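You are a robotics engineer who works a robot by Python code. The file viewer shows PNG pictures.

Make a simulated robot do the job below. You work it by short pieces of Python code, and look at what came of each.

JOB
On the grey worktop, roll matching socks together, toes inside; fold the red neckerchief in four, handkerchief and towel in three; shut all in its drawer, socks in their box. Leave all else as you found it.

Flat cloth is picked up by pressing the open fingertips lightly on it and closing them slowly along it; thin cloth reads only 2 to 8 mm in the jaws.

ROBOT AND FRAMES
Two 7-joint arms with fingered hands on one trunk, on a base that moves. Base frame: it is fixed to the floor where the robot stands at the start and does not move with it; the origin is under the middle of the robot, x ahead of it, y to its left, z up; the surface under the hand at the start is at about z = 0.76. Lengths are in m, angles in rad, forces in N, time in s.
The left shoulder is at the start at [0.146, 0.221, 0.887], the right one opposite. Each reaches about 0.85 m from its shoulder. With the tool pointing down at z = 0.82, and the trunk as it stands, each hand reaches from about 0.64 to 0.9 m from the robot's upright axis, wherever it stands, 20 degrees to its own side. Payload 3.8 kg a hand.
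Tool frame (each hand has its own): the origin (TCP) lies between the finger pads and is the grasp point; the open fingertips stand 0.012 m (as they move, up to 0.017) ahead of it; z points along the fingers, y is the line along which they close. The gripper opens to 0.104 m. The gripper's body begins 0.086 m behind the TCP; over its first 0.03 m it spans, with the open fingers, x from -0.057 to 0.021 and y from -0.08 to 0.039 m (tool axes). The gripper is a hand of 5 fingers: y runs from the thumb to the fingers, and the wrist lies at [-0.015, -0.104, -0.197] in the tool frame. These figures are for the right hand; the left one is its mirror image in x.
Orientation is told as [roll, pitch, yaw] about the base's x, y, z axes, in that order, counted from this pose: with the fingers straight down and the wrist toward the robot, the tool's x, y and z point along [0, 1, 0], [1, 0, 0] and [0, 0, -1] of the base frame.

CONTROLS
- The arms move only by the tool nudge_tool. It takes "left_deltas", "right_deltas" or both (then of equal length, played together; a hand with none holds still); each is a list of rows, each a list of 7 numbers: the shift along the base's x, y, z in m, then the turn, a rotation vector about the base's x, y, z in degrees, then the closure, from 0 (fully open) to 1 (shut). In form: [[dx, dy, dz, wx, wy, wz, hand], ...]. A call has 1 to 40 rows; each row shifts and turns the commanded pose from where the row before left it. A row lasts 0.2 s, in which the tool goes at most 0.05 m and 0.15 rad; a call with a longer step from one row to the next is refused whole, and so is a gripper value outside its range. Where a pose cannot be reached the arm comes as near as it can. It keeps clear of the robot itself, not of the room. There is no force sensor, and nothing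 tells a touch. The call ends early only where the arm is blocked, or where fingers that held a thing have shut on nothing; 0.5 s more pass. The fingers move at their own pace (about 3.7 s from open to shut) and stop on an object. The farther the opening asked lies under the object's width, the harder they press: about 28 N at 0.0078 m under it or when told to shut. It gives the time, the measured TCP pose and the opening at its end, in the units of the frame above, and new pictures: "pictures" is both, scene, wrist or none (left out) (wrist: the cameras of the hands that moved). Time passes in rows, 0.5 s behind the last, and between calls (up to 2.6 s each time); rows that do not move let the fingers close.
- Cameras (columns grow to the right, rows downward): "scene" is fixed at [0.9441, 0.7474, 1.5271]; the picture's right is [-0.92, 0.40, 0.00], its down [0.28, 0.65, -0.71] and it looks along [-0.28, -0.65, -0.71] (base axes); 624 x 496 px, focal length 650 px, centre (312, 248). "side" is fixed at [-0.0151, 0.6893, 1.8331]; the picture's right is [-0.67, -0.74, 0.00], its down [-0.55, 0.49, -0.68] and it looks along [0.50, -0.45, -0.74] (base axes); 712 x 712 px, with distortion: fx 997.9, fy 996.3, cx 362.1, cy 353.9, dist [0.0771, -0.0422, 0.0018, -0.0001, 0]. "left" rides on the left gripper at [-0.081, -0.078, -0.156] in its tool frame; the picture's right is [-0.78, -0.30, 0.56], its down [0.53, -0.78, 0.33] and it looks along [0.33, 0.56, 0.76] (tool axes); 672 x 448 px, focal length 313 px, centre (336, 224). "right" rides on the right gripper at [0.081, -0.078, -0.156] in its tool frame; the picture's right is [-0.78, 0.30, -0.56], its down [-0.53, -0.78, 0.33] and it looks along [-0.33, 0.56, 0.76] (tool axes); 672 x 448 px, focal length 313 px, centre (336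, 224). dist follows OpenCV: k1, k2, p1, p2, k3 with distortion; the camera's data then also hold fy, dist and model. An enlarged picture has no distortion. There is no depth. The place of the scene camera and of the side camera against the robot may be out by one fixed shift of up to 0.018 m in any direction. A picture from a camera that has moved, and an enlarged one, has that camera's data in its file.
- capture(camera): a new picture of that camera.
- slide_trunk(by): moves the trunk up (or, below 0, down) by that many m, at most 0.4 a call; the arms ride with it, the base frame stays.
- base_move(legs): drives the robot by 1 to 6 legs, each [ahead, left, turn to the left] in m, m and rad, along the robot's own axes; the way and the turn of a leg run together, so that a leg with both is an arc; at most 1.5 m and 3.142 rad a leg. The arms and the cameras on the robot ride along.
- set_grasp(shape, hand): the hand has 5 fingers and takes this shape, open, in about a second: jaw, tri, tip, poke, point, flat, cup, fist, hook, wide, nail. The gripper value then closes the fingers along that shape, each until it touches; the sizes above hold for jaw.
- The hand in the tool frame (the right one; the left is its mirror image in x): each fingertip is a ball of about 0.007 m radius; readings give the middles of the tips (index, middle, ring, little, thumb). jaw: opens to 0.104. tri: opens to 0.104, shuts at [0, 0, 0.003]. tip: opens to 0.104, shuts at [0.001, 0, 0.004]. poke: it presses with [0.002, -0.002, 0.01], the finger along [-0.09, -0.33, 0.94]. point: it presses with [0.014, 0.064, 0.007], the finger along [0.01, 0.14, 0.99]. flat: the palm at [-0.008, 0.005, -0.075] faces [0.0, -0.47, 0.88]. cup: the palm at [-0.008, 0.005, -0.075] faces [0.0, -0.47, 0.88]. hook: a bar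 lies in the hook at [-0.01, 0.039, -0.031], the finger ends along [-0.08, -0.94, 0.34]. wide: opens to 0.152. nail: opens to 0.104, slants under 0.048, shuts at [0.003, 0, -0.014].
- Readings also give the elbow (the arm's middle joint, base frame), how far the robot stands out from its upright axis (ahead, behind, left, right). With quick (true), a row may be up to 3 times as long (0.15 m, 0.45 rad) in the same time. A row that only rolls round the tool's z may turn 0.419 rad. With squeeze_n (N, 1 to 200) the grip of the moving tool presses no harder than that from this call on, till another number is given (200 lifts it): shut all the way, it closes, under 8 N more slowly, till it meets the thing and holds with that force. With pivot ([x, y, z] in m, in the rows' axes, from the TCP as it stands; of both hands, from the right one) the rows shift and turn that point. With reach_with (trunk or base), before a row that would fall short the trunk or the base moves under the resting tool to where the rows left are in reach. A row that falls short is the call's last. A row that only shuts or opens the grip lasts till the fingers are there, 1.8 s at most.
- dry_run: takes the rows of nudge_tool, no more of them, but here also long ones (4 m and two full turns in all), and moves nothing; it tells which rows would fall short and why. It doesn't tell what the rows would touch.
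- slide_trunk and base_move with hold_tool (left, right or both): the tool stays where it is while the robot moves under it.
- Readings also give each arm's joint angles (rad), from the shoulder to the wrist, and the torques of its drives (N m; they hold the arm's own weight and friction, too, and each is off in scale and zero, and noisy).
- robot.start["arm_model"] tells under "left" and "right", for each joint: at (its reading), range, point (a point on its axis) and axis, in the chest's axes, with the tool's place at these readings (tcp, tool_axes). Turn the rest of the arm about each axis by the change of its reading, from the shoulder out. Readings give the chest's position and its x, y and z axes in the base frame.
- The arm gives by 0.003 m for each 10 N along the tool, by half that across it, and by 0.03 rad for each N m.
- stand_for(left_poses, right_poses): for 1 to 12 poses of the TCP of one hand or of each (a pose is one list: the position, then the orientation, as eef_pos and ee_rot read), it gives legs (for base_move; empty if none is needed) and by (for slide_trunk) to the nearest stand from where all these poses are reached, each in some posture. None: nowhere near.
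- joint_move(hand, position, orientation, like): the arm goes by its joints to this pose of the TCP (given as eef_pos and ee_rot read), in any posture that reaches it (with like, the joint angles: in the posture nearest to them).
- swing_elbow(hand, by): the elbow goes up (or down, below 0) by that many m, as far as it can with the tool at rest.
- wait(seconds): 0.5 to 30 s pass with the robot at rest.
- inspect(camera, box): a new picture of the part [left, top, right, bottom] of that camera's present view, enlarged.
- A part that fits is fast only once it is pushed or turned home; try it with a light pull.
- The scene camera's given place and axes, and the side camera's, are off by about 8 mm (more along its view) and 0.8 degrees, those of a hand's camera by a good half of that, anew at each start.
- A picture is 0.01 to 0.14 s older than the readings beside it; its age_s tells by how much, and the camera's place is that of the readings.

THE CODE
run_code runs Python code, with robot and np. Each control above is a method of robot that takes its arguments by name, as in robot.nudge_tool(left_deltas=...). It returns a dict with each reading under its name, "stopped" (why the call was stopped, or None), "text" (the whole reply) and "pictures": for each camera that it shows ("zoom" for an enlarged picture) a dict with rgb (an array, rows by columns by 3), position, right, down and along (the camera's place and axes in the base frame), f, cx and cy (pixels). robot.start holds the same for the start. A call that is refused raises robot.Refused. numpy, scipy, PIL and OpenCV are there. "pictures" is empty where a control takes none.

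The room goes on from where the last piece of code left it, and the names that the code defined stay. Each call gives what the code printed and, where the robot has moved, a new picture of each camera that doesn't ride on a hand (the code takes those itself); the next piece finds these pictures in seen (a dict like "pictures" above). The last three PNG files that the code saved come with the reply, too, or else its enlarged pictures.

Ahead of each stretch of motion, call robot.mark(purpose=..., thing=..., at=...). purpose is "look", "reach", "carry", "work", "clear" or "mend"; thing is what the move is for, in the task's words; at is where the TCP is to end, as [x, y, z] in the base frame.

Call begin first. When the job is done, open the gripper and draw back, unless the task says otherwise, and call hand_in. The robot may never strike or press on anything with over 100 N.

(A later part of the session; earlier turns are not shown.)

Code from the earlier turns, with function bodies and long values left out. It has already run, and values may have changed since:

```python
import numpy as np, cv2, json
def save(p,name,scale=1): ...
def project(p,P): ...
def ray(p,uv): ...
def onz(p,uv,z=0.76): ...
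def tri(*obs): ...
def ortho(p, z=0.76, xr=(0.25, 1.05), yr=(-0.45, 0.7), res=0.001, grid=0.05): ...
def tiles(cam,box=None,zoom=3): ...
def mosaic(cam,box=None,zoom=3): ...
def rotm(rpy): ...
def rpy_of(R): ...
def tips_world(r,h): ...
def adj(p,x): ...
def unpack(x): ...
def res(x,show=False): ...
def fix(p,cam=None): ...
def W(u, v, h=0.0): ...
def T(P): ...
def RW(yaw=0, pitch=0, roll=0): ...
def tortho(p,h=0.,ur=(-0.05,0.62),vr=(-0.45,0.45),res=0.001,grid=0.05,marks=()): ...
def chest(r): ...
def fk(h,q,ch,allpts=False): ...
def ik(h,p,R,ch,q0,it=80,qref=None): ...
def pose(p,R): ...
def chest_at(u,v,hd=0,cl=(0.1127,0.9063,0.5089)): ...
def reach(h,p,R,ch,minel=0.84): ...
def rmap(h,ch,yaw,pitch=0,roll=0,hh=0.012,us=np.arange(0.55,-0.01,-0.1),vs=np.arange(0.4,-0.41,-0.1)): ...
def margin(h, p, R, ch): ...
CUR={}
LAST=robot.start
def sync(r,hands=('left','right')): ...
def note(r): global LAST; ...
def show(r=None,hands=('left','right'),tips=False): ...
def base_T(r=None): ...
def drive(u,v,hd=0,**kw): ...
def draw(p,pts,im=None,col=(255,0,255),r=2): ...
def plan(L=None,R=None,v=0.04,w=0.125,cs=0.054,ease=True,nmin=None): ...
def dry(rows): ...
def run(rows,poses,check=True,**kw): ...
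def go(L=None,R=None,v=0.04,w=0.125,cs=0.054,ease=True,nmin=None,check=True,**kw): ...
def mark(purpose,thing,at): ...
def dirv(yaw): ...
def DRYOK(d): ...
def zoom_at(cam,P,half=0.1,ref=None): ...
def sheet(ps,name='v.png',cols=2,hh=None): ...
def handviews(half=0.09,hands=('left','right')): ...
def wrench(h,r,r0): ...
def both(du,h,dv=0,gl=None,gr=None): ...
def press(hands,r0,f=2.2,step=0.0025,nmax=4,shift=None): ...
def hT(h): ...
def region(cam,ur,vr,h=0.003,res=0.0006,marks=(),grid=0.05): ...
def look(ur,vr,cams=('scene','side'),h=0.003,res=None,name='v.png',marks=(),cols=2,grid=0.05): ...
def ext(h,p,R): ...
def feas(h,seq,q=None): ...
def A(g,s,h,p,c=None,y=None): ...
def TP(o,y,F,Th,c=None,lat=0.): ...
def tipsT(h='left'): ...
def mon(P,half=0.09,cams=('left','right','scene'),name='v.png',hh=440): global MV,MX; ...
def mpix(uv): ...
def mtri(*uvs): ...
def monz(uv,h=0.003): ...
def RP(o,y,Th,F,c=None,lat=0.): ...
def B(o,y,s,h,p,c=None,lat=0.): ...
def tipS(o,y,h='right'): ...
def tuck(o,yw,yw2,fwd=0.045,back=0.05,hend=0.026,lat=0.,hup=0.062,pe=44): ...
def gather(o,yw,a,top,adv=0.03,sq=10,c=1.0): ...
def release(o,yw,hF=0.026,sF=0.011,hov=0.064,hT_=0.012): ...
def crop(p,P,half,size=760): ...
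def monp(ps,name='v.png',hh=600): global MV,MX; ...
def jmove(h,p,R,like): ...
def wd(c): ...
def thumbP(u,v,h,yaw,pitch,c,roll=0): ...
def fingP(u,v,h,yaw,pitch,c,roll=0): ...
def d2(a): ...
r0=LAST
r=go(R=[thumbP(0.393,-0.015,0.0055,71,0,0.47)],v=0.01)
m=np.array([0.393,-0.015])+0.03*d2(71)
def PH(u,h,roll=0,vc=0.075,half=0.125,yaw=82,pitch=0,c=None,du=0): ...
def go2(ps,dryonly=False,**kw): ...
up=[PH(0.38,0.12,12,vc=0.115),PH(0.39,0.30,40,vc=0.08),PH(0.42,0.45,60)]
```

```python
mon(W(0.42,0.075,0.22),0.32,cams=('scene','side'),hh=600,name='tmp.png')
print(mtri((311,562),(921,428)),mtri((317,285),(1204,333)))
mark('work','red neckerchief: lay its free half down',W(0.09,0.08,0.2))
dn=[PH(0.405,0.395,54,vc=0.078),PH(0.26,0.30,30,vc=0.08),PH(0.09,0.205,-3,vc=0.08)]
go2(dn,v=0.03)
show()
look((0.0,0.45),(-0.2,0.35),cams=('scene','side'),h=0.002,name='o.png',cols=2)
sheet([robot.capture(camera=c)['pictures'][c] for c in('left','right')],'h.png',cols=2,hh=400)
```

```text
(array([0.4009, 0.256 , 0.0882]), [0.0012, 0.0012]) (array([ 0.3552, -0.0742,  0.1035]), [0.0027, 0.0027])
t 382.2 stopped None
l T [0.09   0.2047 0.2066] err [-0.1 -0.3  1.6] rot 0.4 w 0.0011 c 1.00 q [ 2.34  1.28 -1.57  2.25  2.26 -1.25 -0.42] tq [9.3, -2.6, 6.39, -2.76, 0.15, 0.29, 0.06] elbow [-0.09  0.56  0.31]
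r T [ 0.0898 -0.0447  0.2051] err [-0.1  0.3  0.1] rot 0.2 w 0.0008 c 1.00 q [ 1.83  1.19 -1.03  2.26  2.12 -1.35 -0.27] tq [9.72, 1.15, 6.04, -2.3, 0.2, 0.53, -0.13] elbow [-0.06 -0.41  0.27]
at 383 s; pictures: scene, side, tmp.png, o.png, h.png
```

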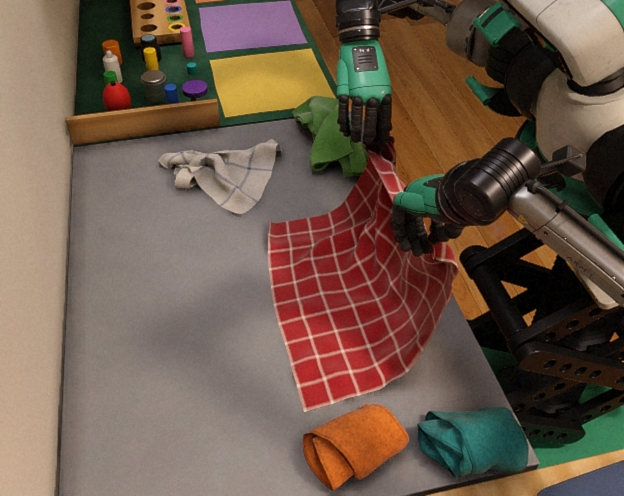

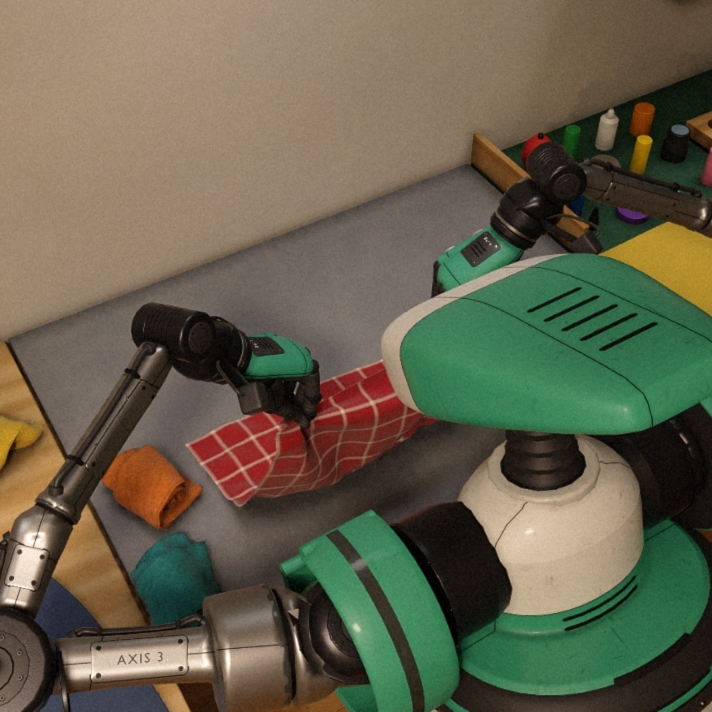

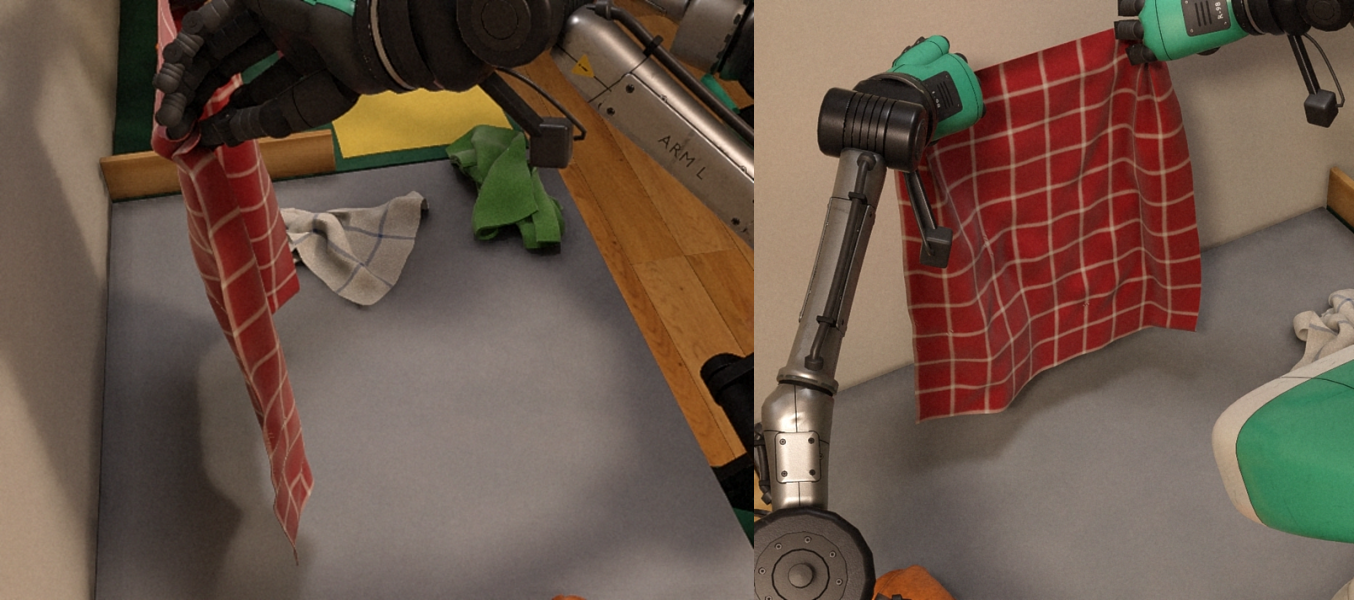

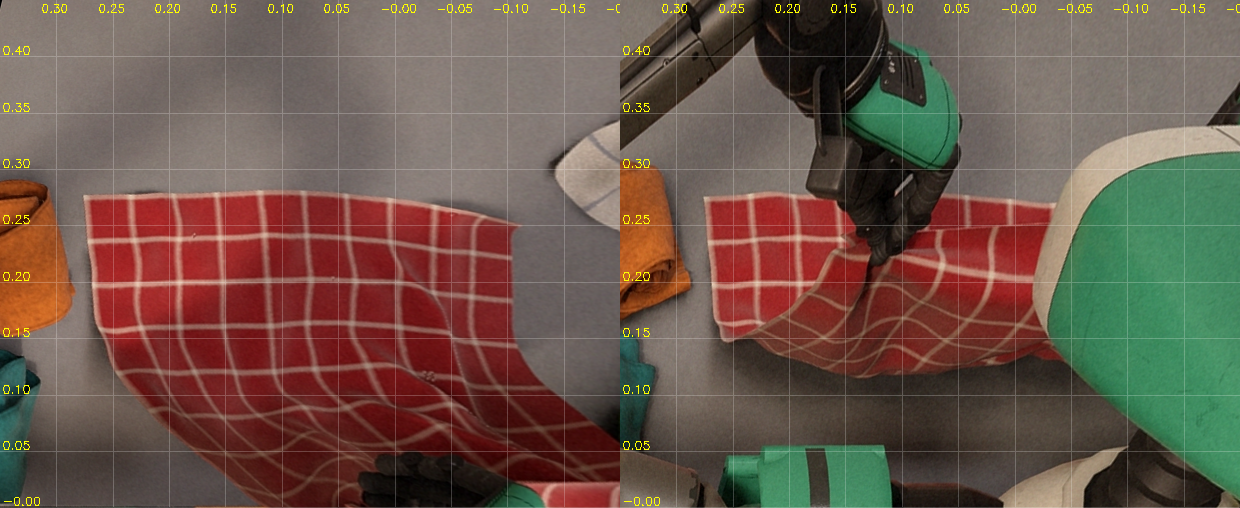

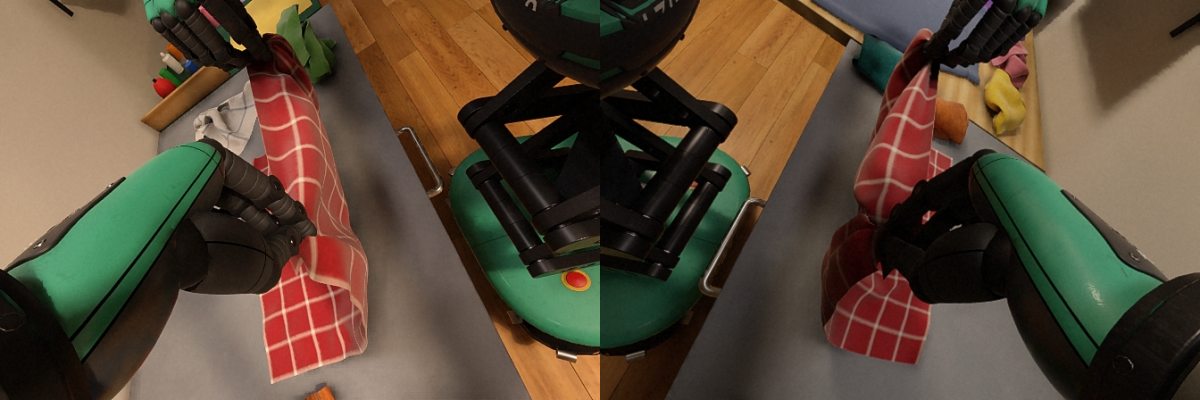

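```python
mark('work','red neckerchief: first fold',W(0.25,0.08,0.02))
go2([PH(0.085,0.165,-3,vc=0.081),PH(0.17,0.105,0,vc=0.082,du=0.003),PH(0.247,0.03,0,vc=0.083,du=0.006,yaw=85)],v=0.025)
show()
look((0.0,0.35),(-0.17,0.33),cams=('scene','side'),h=0.004,name='o.png',cols=2)
sheet([robot.capture(camera=c)['pictures'][c] for c in('left','right')],'h.png',cols=2,hh=448)
```

```text
t 385.9 stopped None
l T [0.253  0.2074 0.0315] err [-0.1 -0.6  1.5] rot 0.3 w 0.0011 c 1.00 q [ 1.96  0.96 -1.77  1.73  2.1  -0.98 -0.91] tq [16.23, -1.13, 8.84, -1.59, 0.3, 0.21, 0.11] elbow [0.   0.52 0.27]
r T [ 0.2411 -0.0424  0.0302] err [ 0.1 -0.4  0.2] rot 0.3 w 0.0008 c 1.00 q [ 1.57  0.93 -1.29  1.78  1.82 -1.14 -0.74] tq [15.08, 1.46, 7.89, 0.68, 0.42, 0.38, -0.12] elbow [ 0.   -0.37  0.21]
at 386 s; pictures: scene, side, o.png, h.png
```

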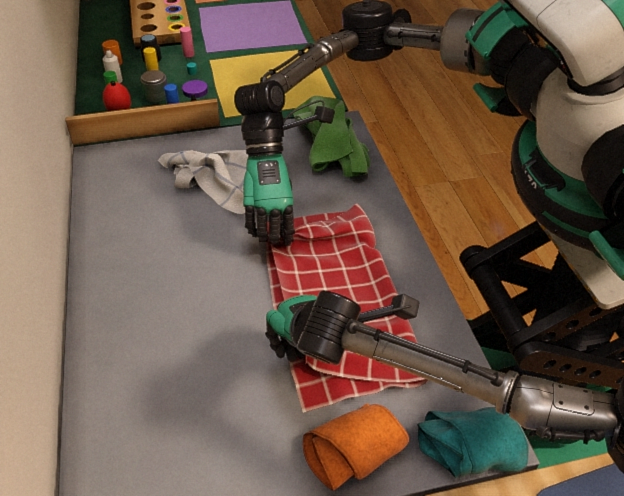

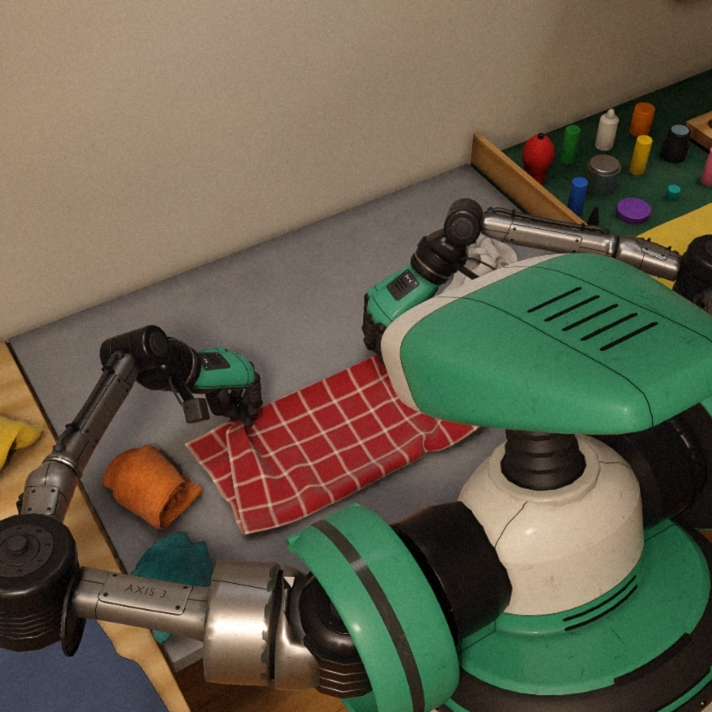

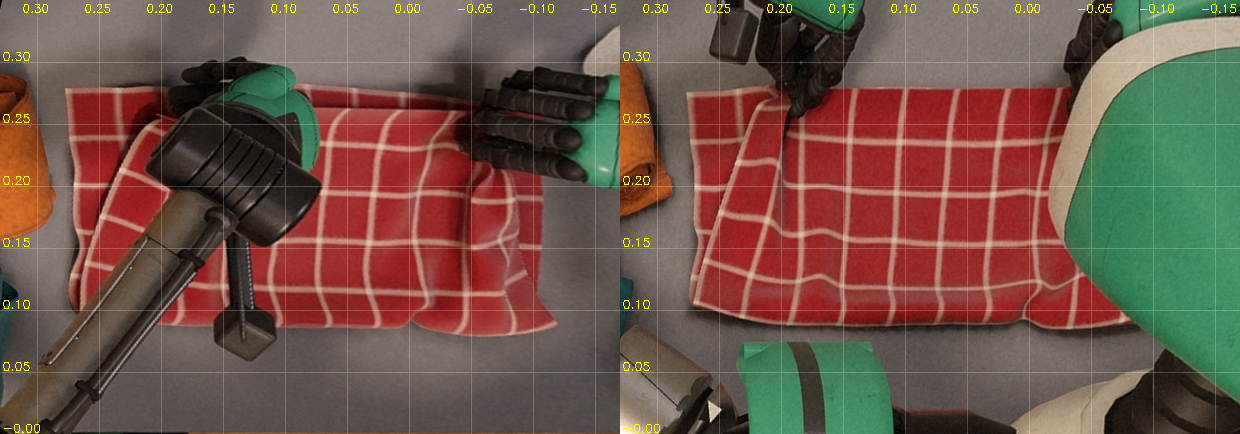

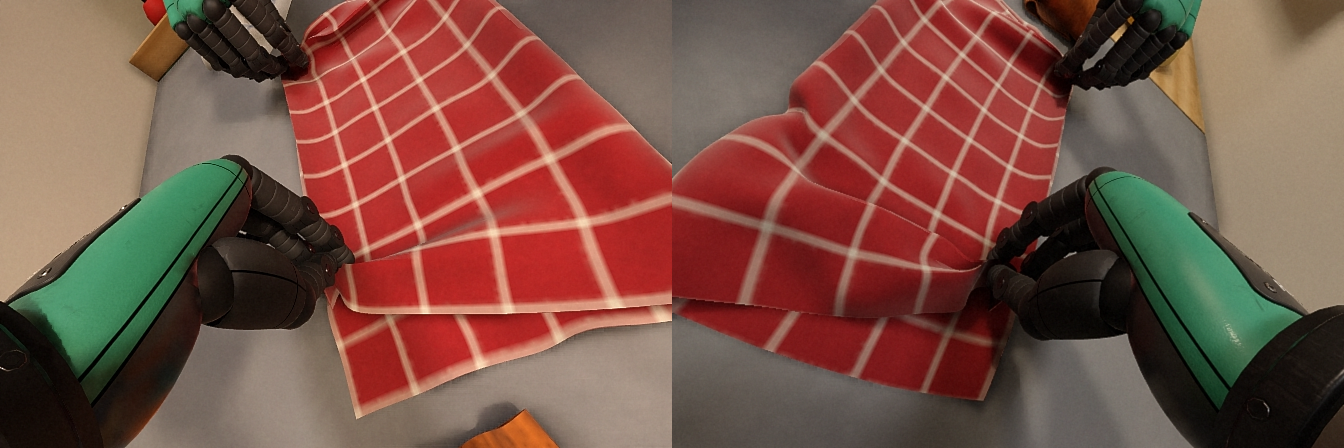

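```python
r0=LAST
fl=(0.260,0.206); fr=(0.246,-0.031)
r=go(L=[fingP(*fl,0.016,-88,3,1.0),fingP(*fl,0.008,-88,3,1.0)],R=[fingP(*fr,0.016,86,3,1.0),fingP(*fr,0.008,86,3,1.0)],v=0.012)
print(wrench('left',r,r0).round(1),wrench('right',r,r0).round(1)); show(); print(tipsT('left').round(4)); print(tipsT('right').round(4))
sheet(handviews(0.09),'v.png',cols=2,hh=448)
```

```text
[ 0.6 -1.4 -0.2] [ 0.6 -0.4  2.4]
t 387.5 stopped None
l T [0.2596 0.213  0.0133] err [-0.2 -0.2  1.7] rot 0.2 w 0.0011 c 1.00 q [ 1.88  0.96 -1.74  1.66  2.17 -0.99 -1.06] tq [15.01, 0.43, 8.91, -1.79, 0.31, 0.06, 0.06] elbow [0.   0.51 0.26]
r T [ 0.2451 -0.0376  0.0125] err [-0.3  0.6  0.9] rot 0.2 w 0.0008 c 1.00 q [ 1.51  0.92 -1.27  1.74  1.86 -1.1  -0.83] tq [13.81, 2.04, 6.77, 1.22, 0.25, 0.28, -0.1] elbow [ 0.   -0.36  0.2 ]
[[0.253  0.201  0.009 ]
 [0.2736 0.2036 0.0094]
 [0.2859 0.2103 0.0132]
 [0.3022 0.2107 0.0249]
 [0.2608 0.2029 0.0194]]
[[ 0.2381 -0.0228  0.0075]
 [ 0.2566 -0.0361  0.0111]
 [ 0.2728 -0.0373  0.0126]
 [ 0.2874 -0.0366  0.0244]
 [ 0.2391 -0.0354  0.0127]]
at 388 s; pictures: scene, side, v.png
```

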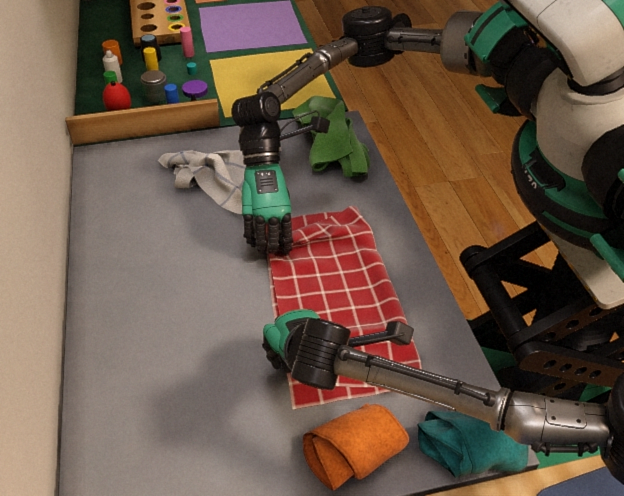

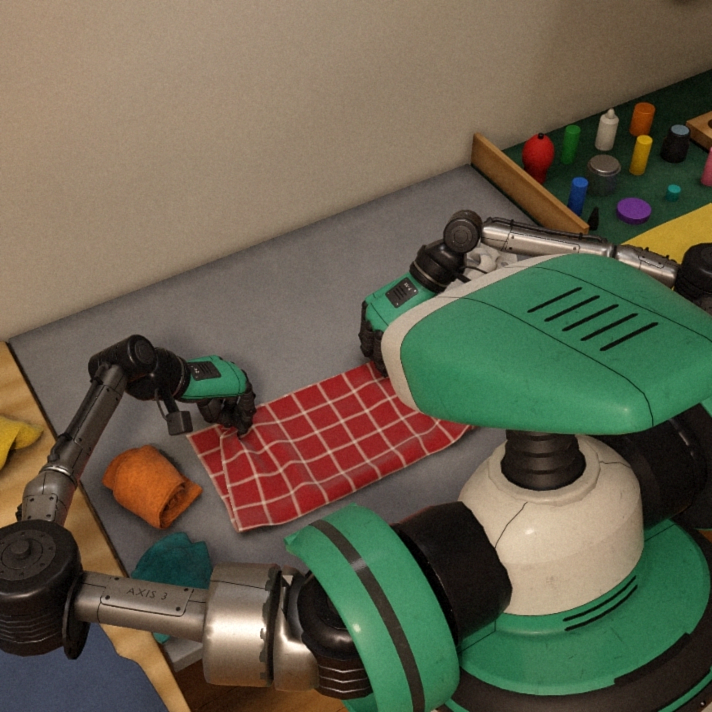

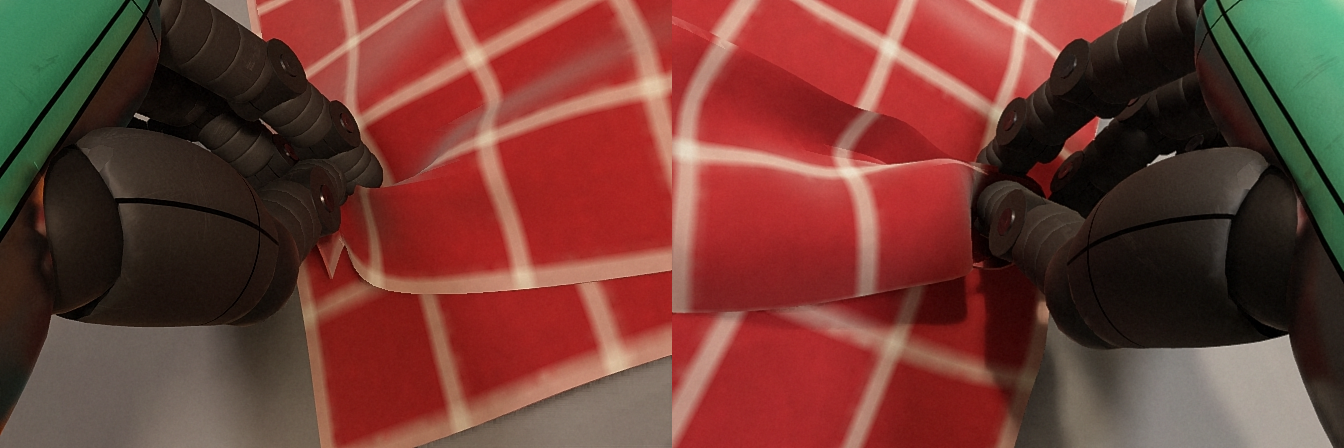

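```python
look((0.05,0.33),(-0.15,0.31),cams=('scene','side','left','right'),h=0.004,name='o.png',cols=2)
```

```text
at 388 s; pictures: o.png
```

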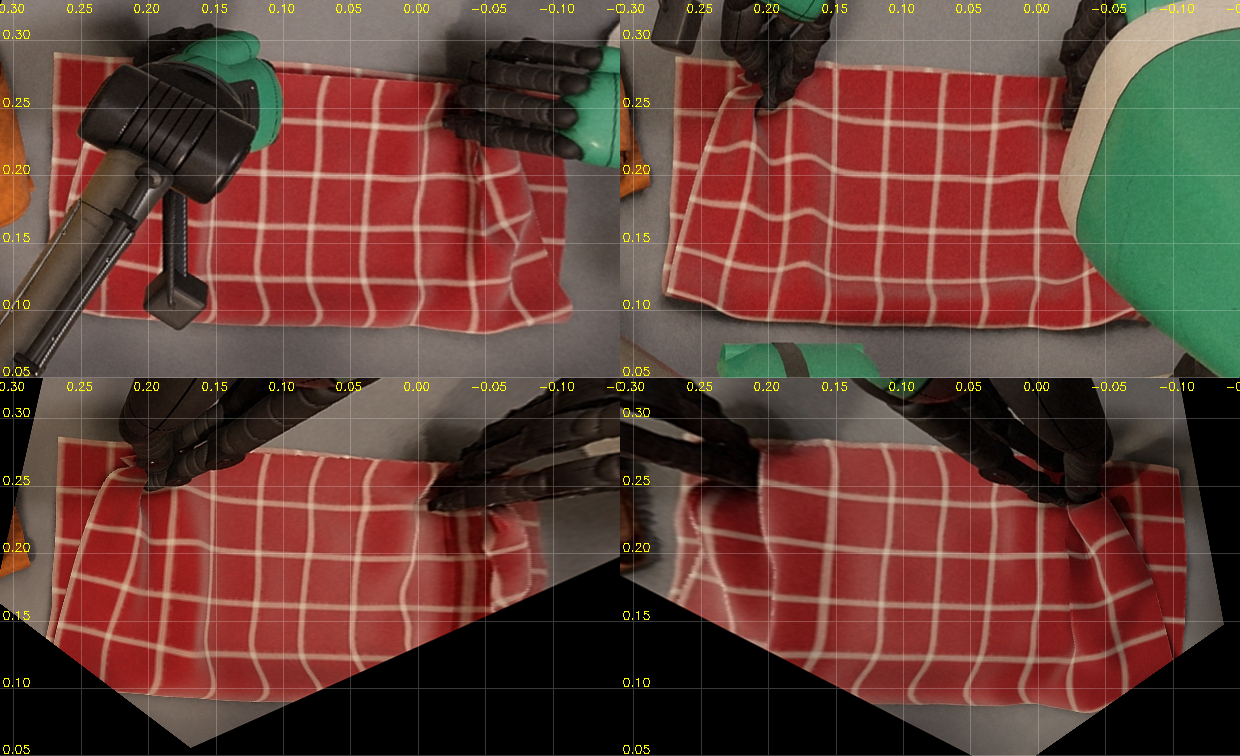

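```python
r0=LAST
r=go(L=[thumbP(0.262,0.219,0.007,-88,9,0.88)],R=[thumbP(0.245,-0.045,0.007,86,9,0.88)],v=0.01,cs=0.04,w=0.04)
print(wrench('left',r,r0).round(1),wrench('right',r,r0).round(1)); show(); print(tipsT('left').round(4)); print(tipsT('right').round(4))
sheet(handviews(0.09),'v.png',cols=2,hh=448)
```

```text
[0.2 1.7 0.1] [-0.   0.9  2.6]
t 389.0 stopped None
l T [0.2623 0.2054 0.0136] err [-0.2  0.1  1.4] rot 0.2 w 0.0133 c 0.88 q [ 1.84  0.97 -1.73  1.63  2.28 -0.96 -1.18] tq [15.4, 0.46, 8.92, -0.6, 0.41, 0.28, 0.05] elbow [0.   0.52 0.25]
r T [ 0.2461 -0.0304  0.0144] err [0.3 1.  2.2] rot 0.3 w 0.0152 c 0.88 q [ 1.45  0.94 -1.23  1.74  1.93 -1.04 -0.91] tq [12.62, 3.11, 5.63, 0.93, -0.16, 0.07, -0.13] elbow [-0.01 -0.37  0.19]
[[0.2558 0.1918 0.0121]
 [0.2737 0.1907 0.0124]
 [0.2895 0.1941 0.0153]
 [0.3048 0.1936 0.0278]
 [0.2623 0.2206 0.0083]]
[[ 0.2423 -0.017   0.0123]
 [ 0.2584 -0.0171  0.0127]
 [ 0.2751 -0.0187  0.0168]
 [ 0.289  -0.0206  0.0284]
 [ 0.2459 -0.0455  0.0096]]
at 389 s; pictures: scene, side, v.png
```

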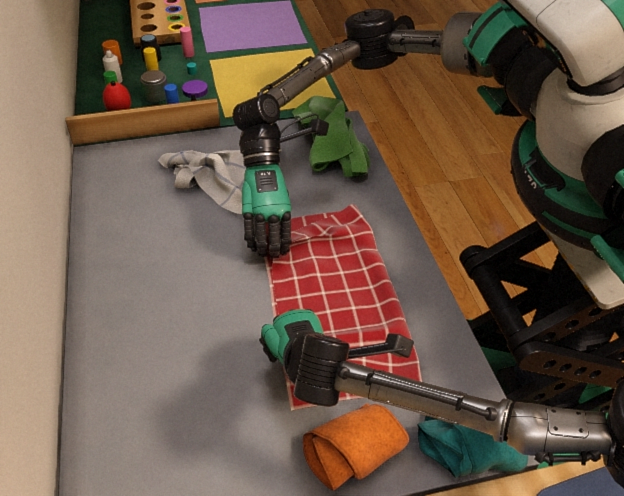

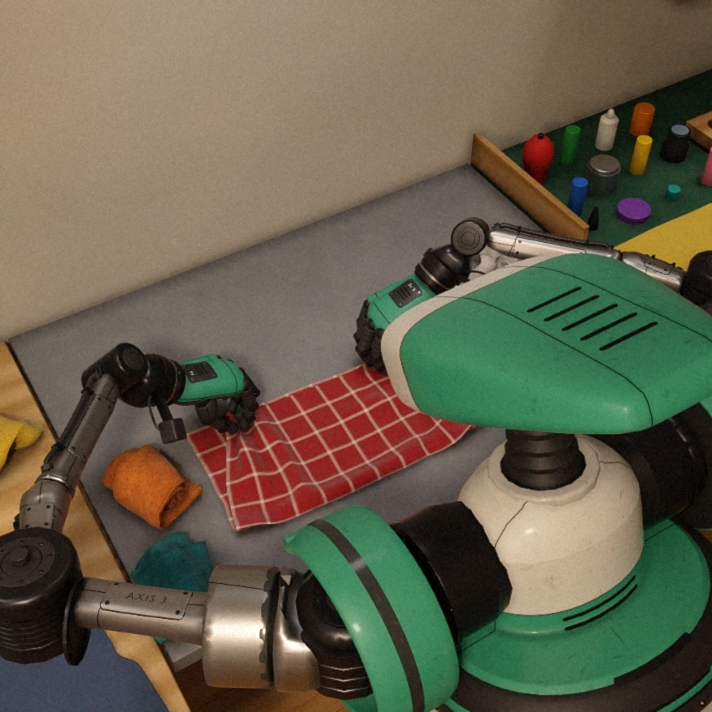

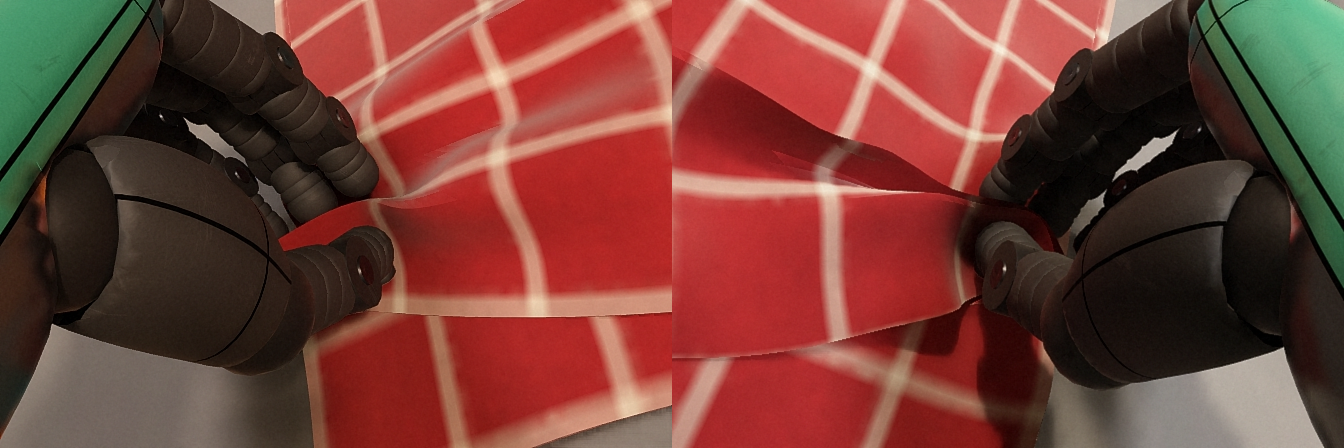

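```python
r=go(L=[thumbP(0.262,0.222,0.0055,-88,9,0.86),thumbP(0.268,0.256,0.0055,-88,7,0.6)],R=[thumbP(0.245,-0.048,0.0065,86,9,0.86),thumbP(0.245,-0.092,0.0065,86,7,0.55)],v=0.01,cs=0.05,w=0.04)
print(wrench('left',r,r0).round(1),wrench('right',r,r0).round(1)); show()
sheet(handviews(0.11),'v.png',cols=2,hh=448)
look((0.05,0.33),(-0.15,0.31),cams=('scene','side'),h=0.004,name='o.png',cols=2)
```

```text
[-0.3  1.3  2.8] [-0.3  2.6  3.1]
t 391.8 stopped None
l T [0.2681 0.2276 0.015 ] err [-0.9 -0.   3. ] rot 0.3 w 0.0448 c 0.60 q [ 1.86  0.98 -1.72  1.6   2.27 -1.01 -1.18] tq [14.75, -0.21, 7.7, -1.27, 0.08, 0.13, 0.03] elbow [-0.    0.52  0.25]
r T [ 0.247  -0.0606  0.0163] err [-0.1  0.7  3. ] rot 0.2 w 0.0513 c 0.55 q [ 1.49  1.   -1.26  1.74  1.96 -1.08 -0.95] tq [11.96, 4.25, 5.46, 0.15, -0.3, 0.0, -0.18] elbow [-0.02 -0.38  0.2 ]
at 392 s; pictures: scene, side, v.png, o.png
```

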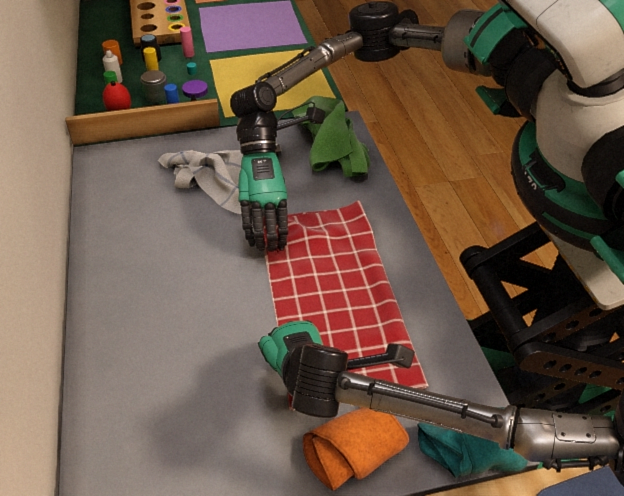

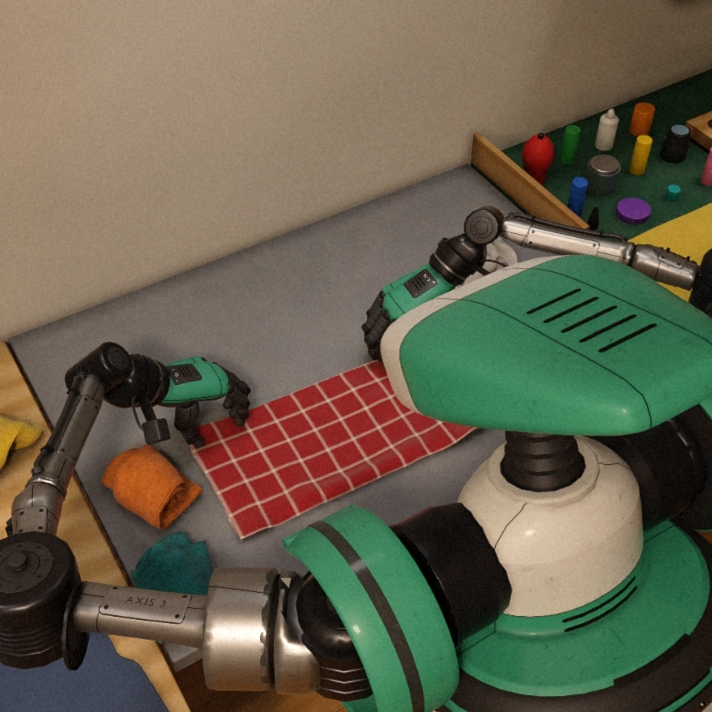

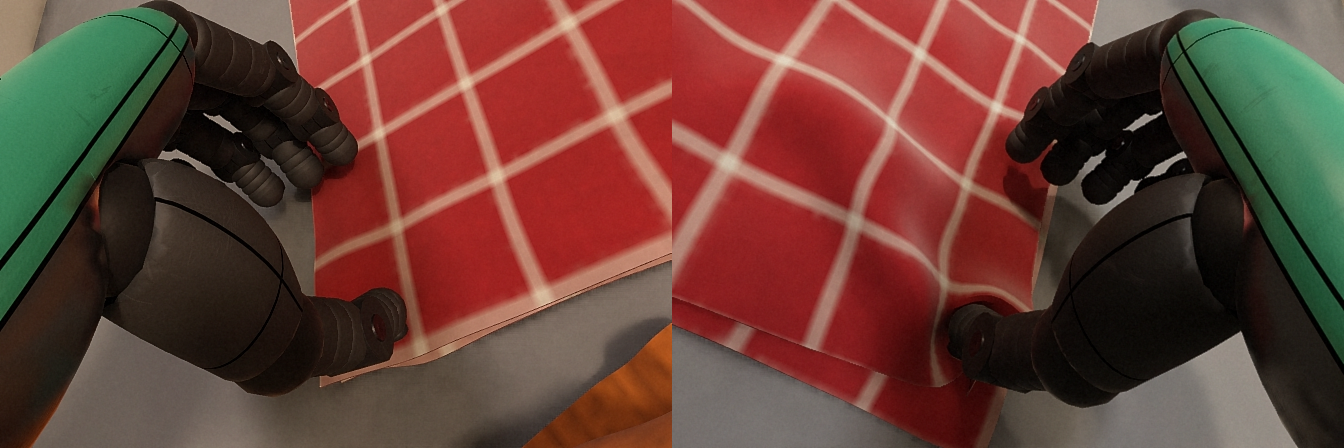

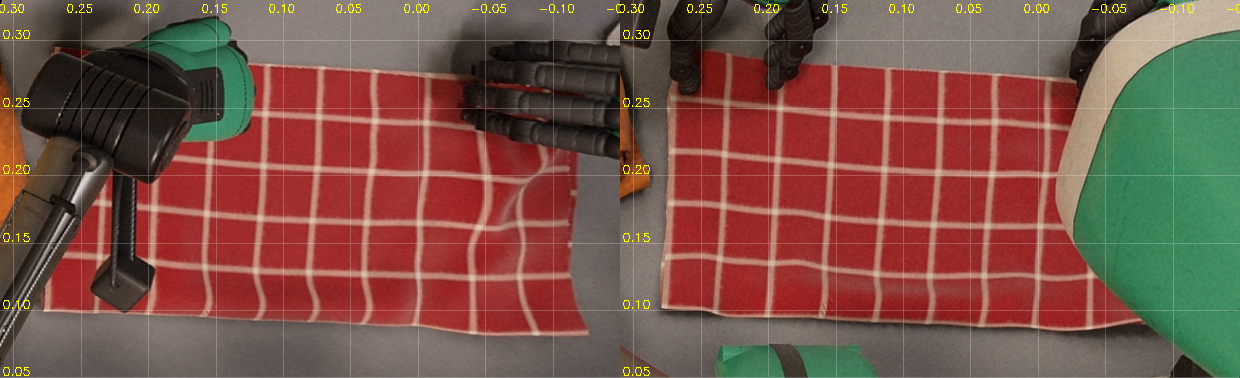

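```python
r=go(R=[thumbP(0.248,-0.106,0.0065,86,7,0.48)],v=0.008,cs=0.05,w=0.04)
print(wrench('right',r,r0).round(1))
sheet([zoom_at('right',W(0.22,-0.09,0),0.09),zoom_at('left',W(0.2,-0.07,0),0.12),zoom_at('scene',W(0.2,-0.07,0),0.12)],'v.png',cols=3,hh=420)
```

```text
[-0.4  2.   2.5]
at 393 s; pictures: scene, side, v.png
```

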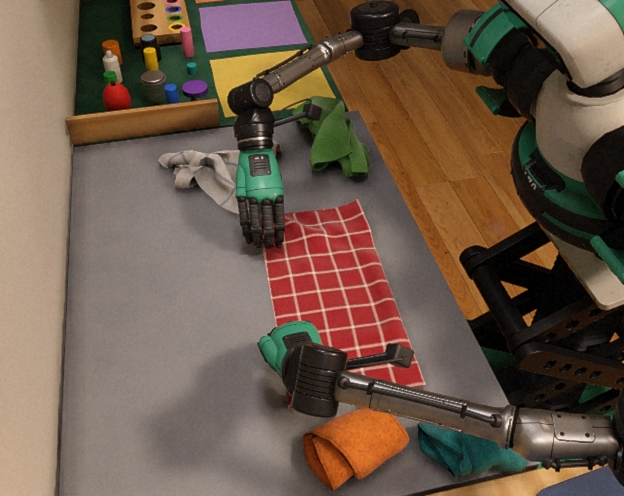

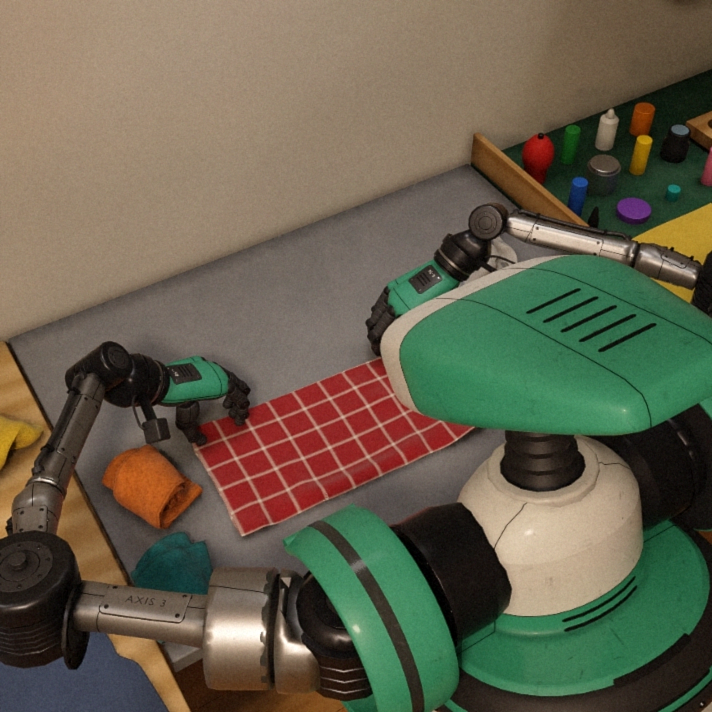

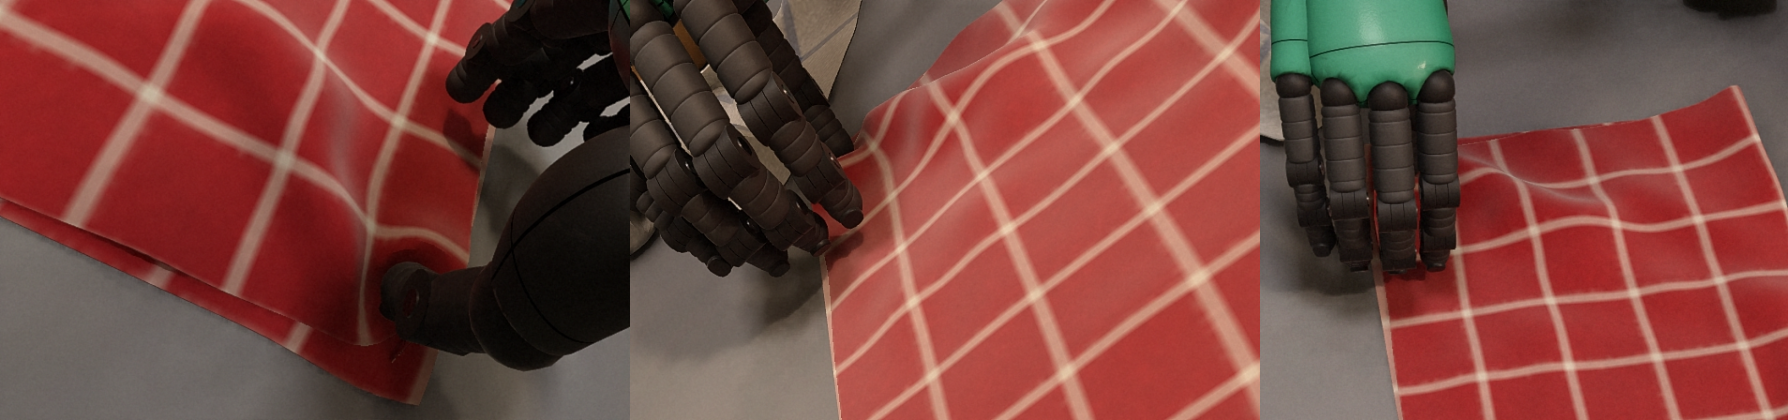

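```python
mark('reach','red neckerchief: its middle line',W(0.258,0.075,0.06))
pl=T(CUR['left'][0]); pr=T(CUR['right'][0])
go(L=[(W(pl[0],pl[1]-0.002,0.035),None,None),(W(0.258,0.12,0.07),RW(-92,0,0),0.45)],R=[(W(pr[0],pr[1]+0.002,0.035),None,None),(W(0.16,-0.02,0.07),RW(88,0,0),0.45)],v=0.03)
look((0.05,0.33),(-0.15,0.31),cams=('scene','side','left','right'),h=0.004,name='o.png',cols=2)
sheet([zoom_at('right',W(0.24,-0.09,0),0.07),zoom_at('left',W(0.22,-0.09,0),0.09),zoom_at('scene',W(0.22,-0.09,0),0.09)],'v.png',cols=3,hh=420)
```

```text
at 394 s; pictures: scene, side, o.png, v.png
```

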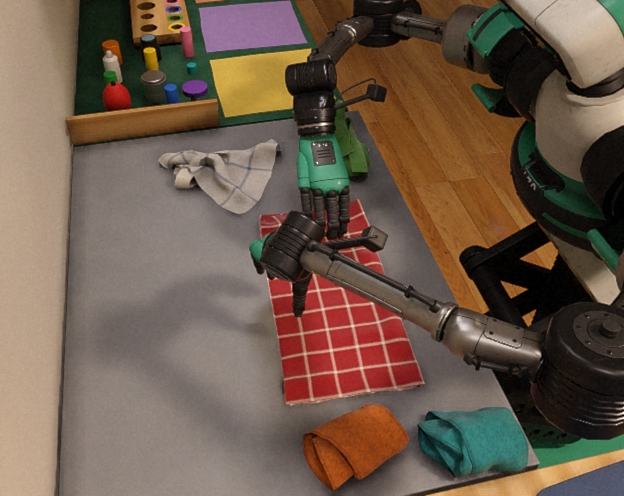

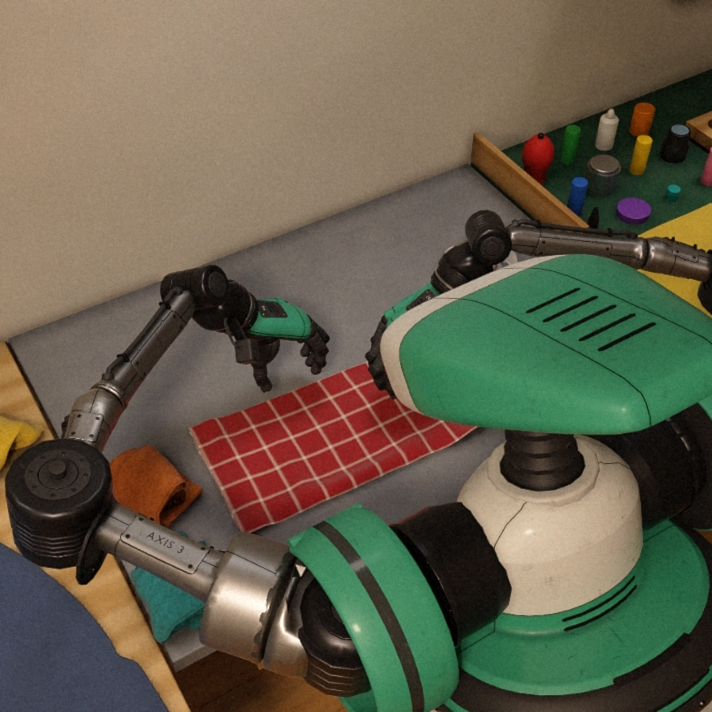

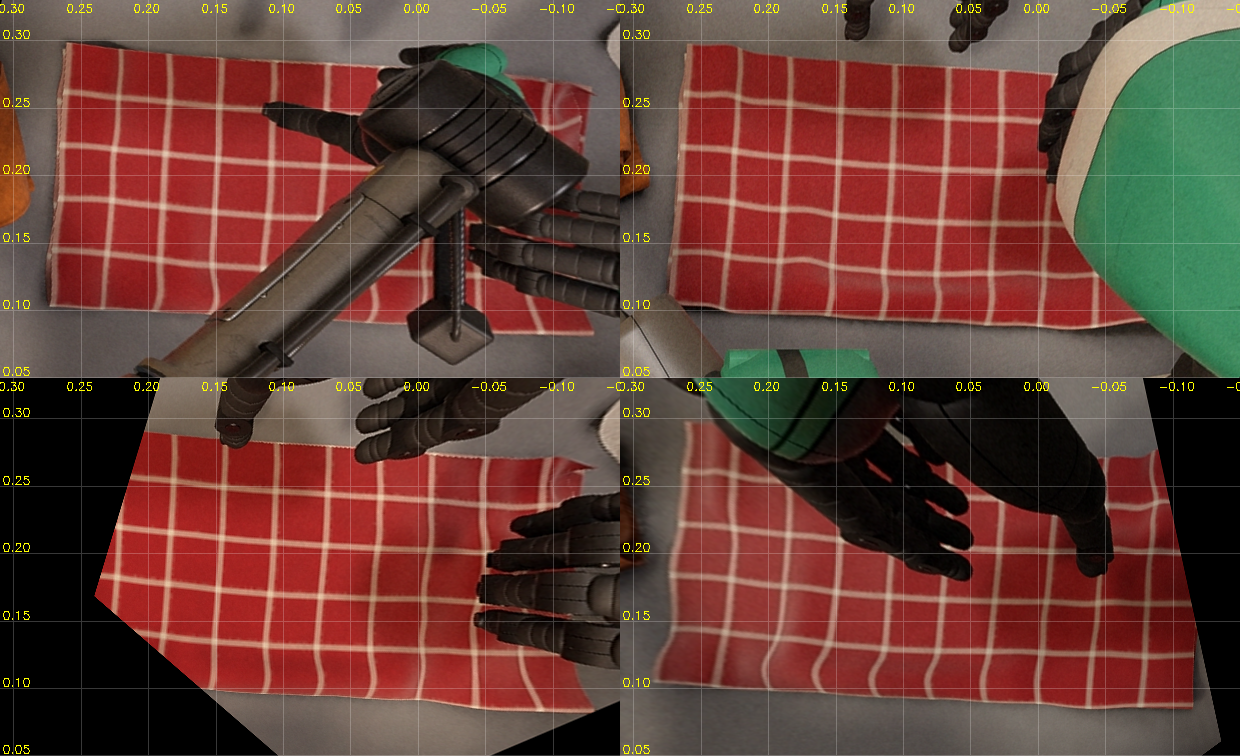

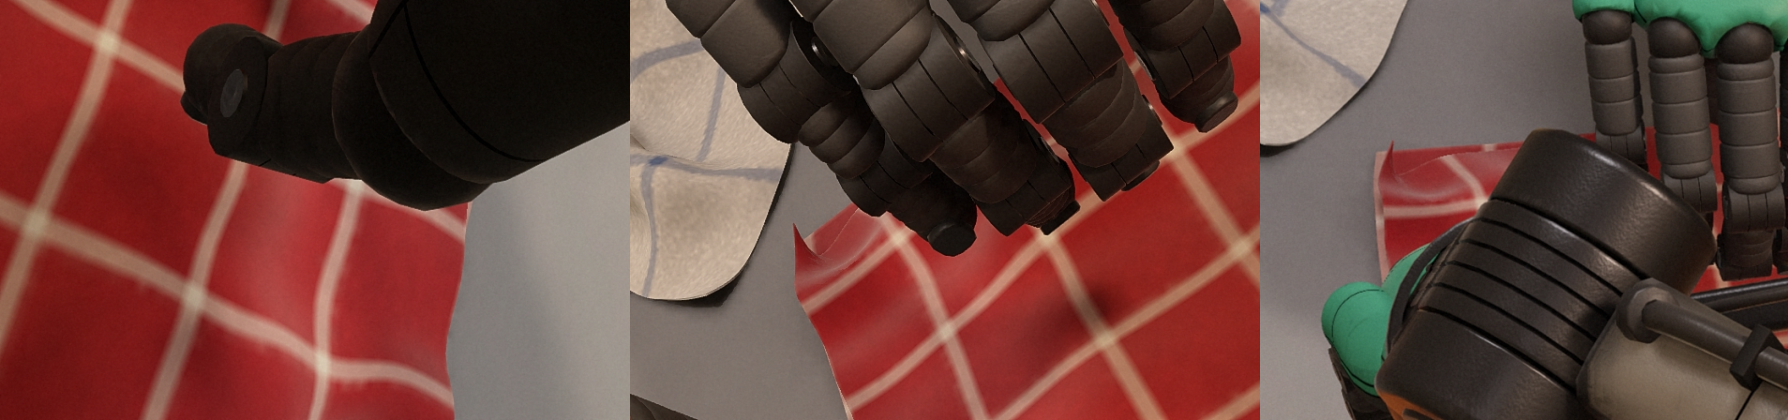

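```python
def PM(v,h,pl=0,pr=0,c=None,du=0):
    return (W(0.259+du,v-0.002,h),RW(-93,pl,0),c),(W(0.121+du,v+0.002,h),RW(87,pr,0),c)
r0=go2([PM(0.0735,0.05,0.5,0.5,0.42),PM(0.0735,0.019,0.5,0.5,0.42)],v=0.025,squeeze_n=14)
r=go2([PM(0.0735,0.0093,0.5,0.5,0.42)],v=0.01)
print(wrench('left',r,r0).round(1),wrench('right',r,r0).round(1)); show(); print(tipsT('left').round(4)); print(tipsT('right').round(4))
sheet(handviews(0.1),'v.png',cols=2,hh=448)
```

```text
[0.5 0.8 2.1] [0.  0.3 5.7]
t 396.8 stopped None
l T [0.2584 0.0713 0.0115] err [-0.7 -0.1  2.2] rot 0.4 w 0.0593 c 0.42 q [ 1.92  0.57 -1.78  1.55  2.11 -0.91 -0.87] tq [17.16, -0.84, 8.26, -1.37, 0.19, 0.3, 0.1] elbow [0.07 0.43 0.27]
r T [0.121  0.0755 0.0117] err [0.  0.  2.4] rot 0.4 w 0.0597 c 0.42 q [ 1.57  0.82 -1.43  2.17  1.49 -0.98 -0.23] tq [11.24, 0.95, 4.75, 0.97, -0.11, 0.1, -0.1] elbow [ 0.02 -0.34  0.2 ]
[[0.2504 0.034  0.0082]
 [0.2668 0.034  0.008 ]
 [0.2843 0.0319 0.0112]
 [0.2987 0.0285 0.0238]
 [0.2606 0.1087 0.008 ]]
[[0.1171 0.1126 0.0079]
 [0.1333 0.112  0.0081]
 [0.1498 0.1111 0.0123]
 [0.1656 0.1125 0.0234]
 [0.1193 0.038  0.0082]]
at 397 s; pictures: scene, side, v.png
```

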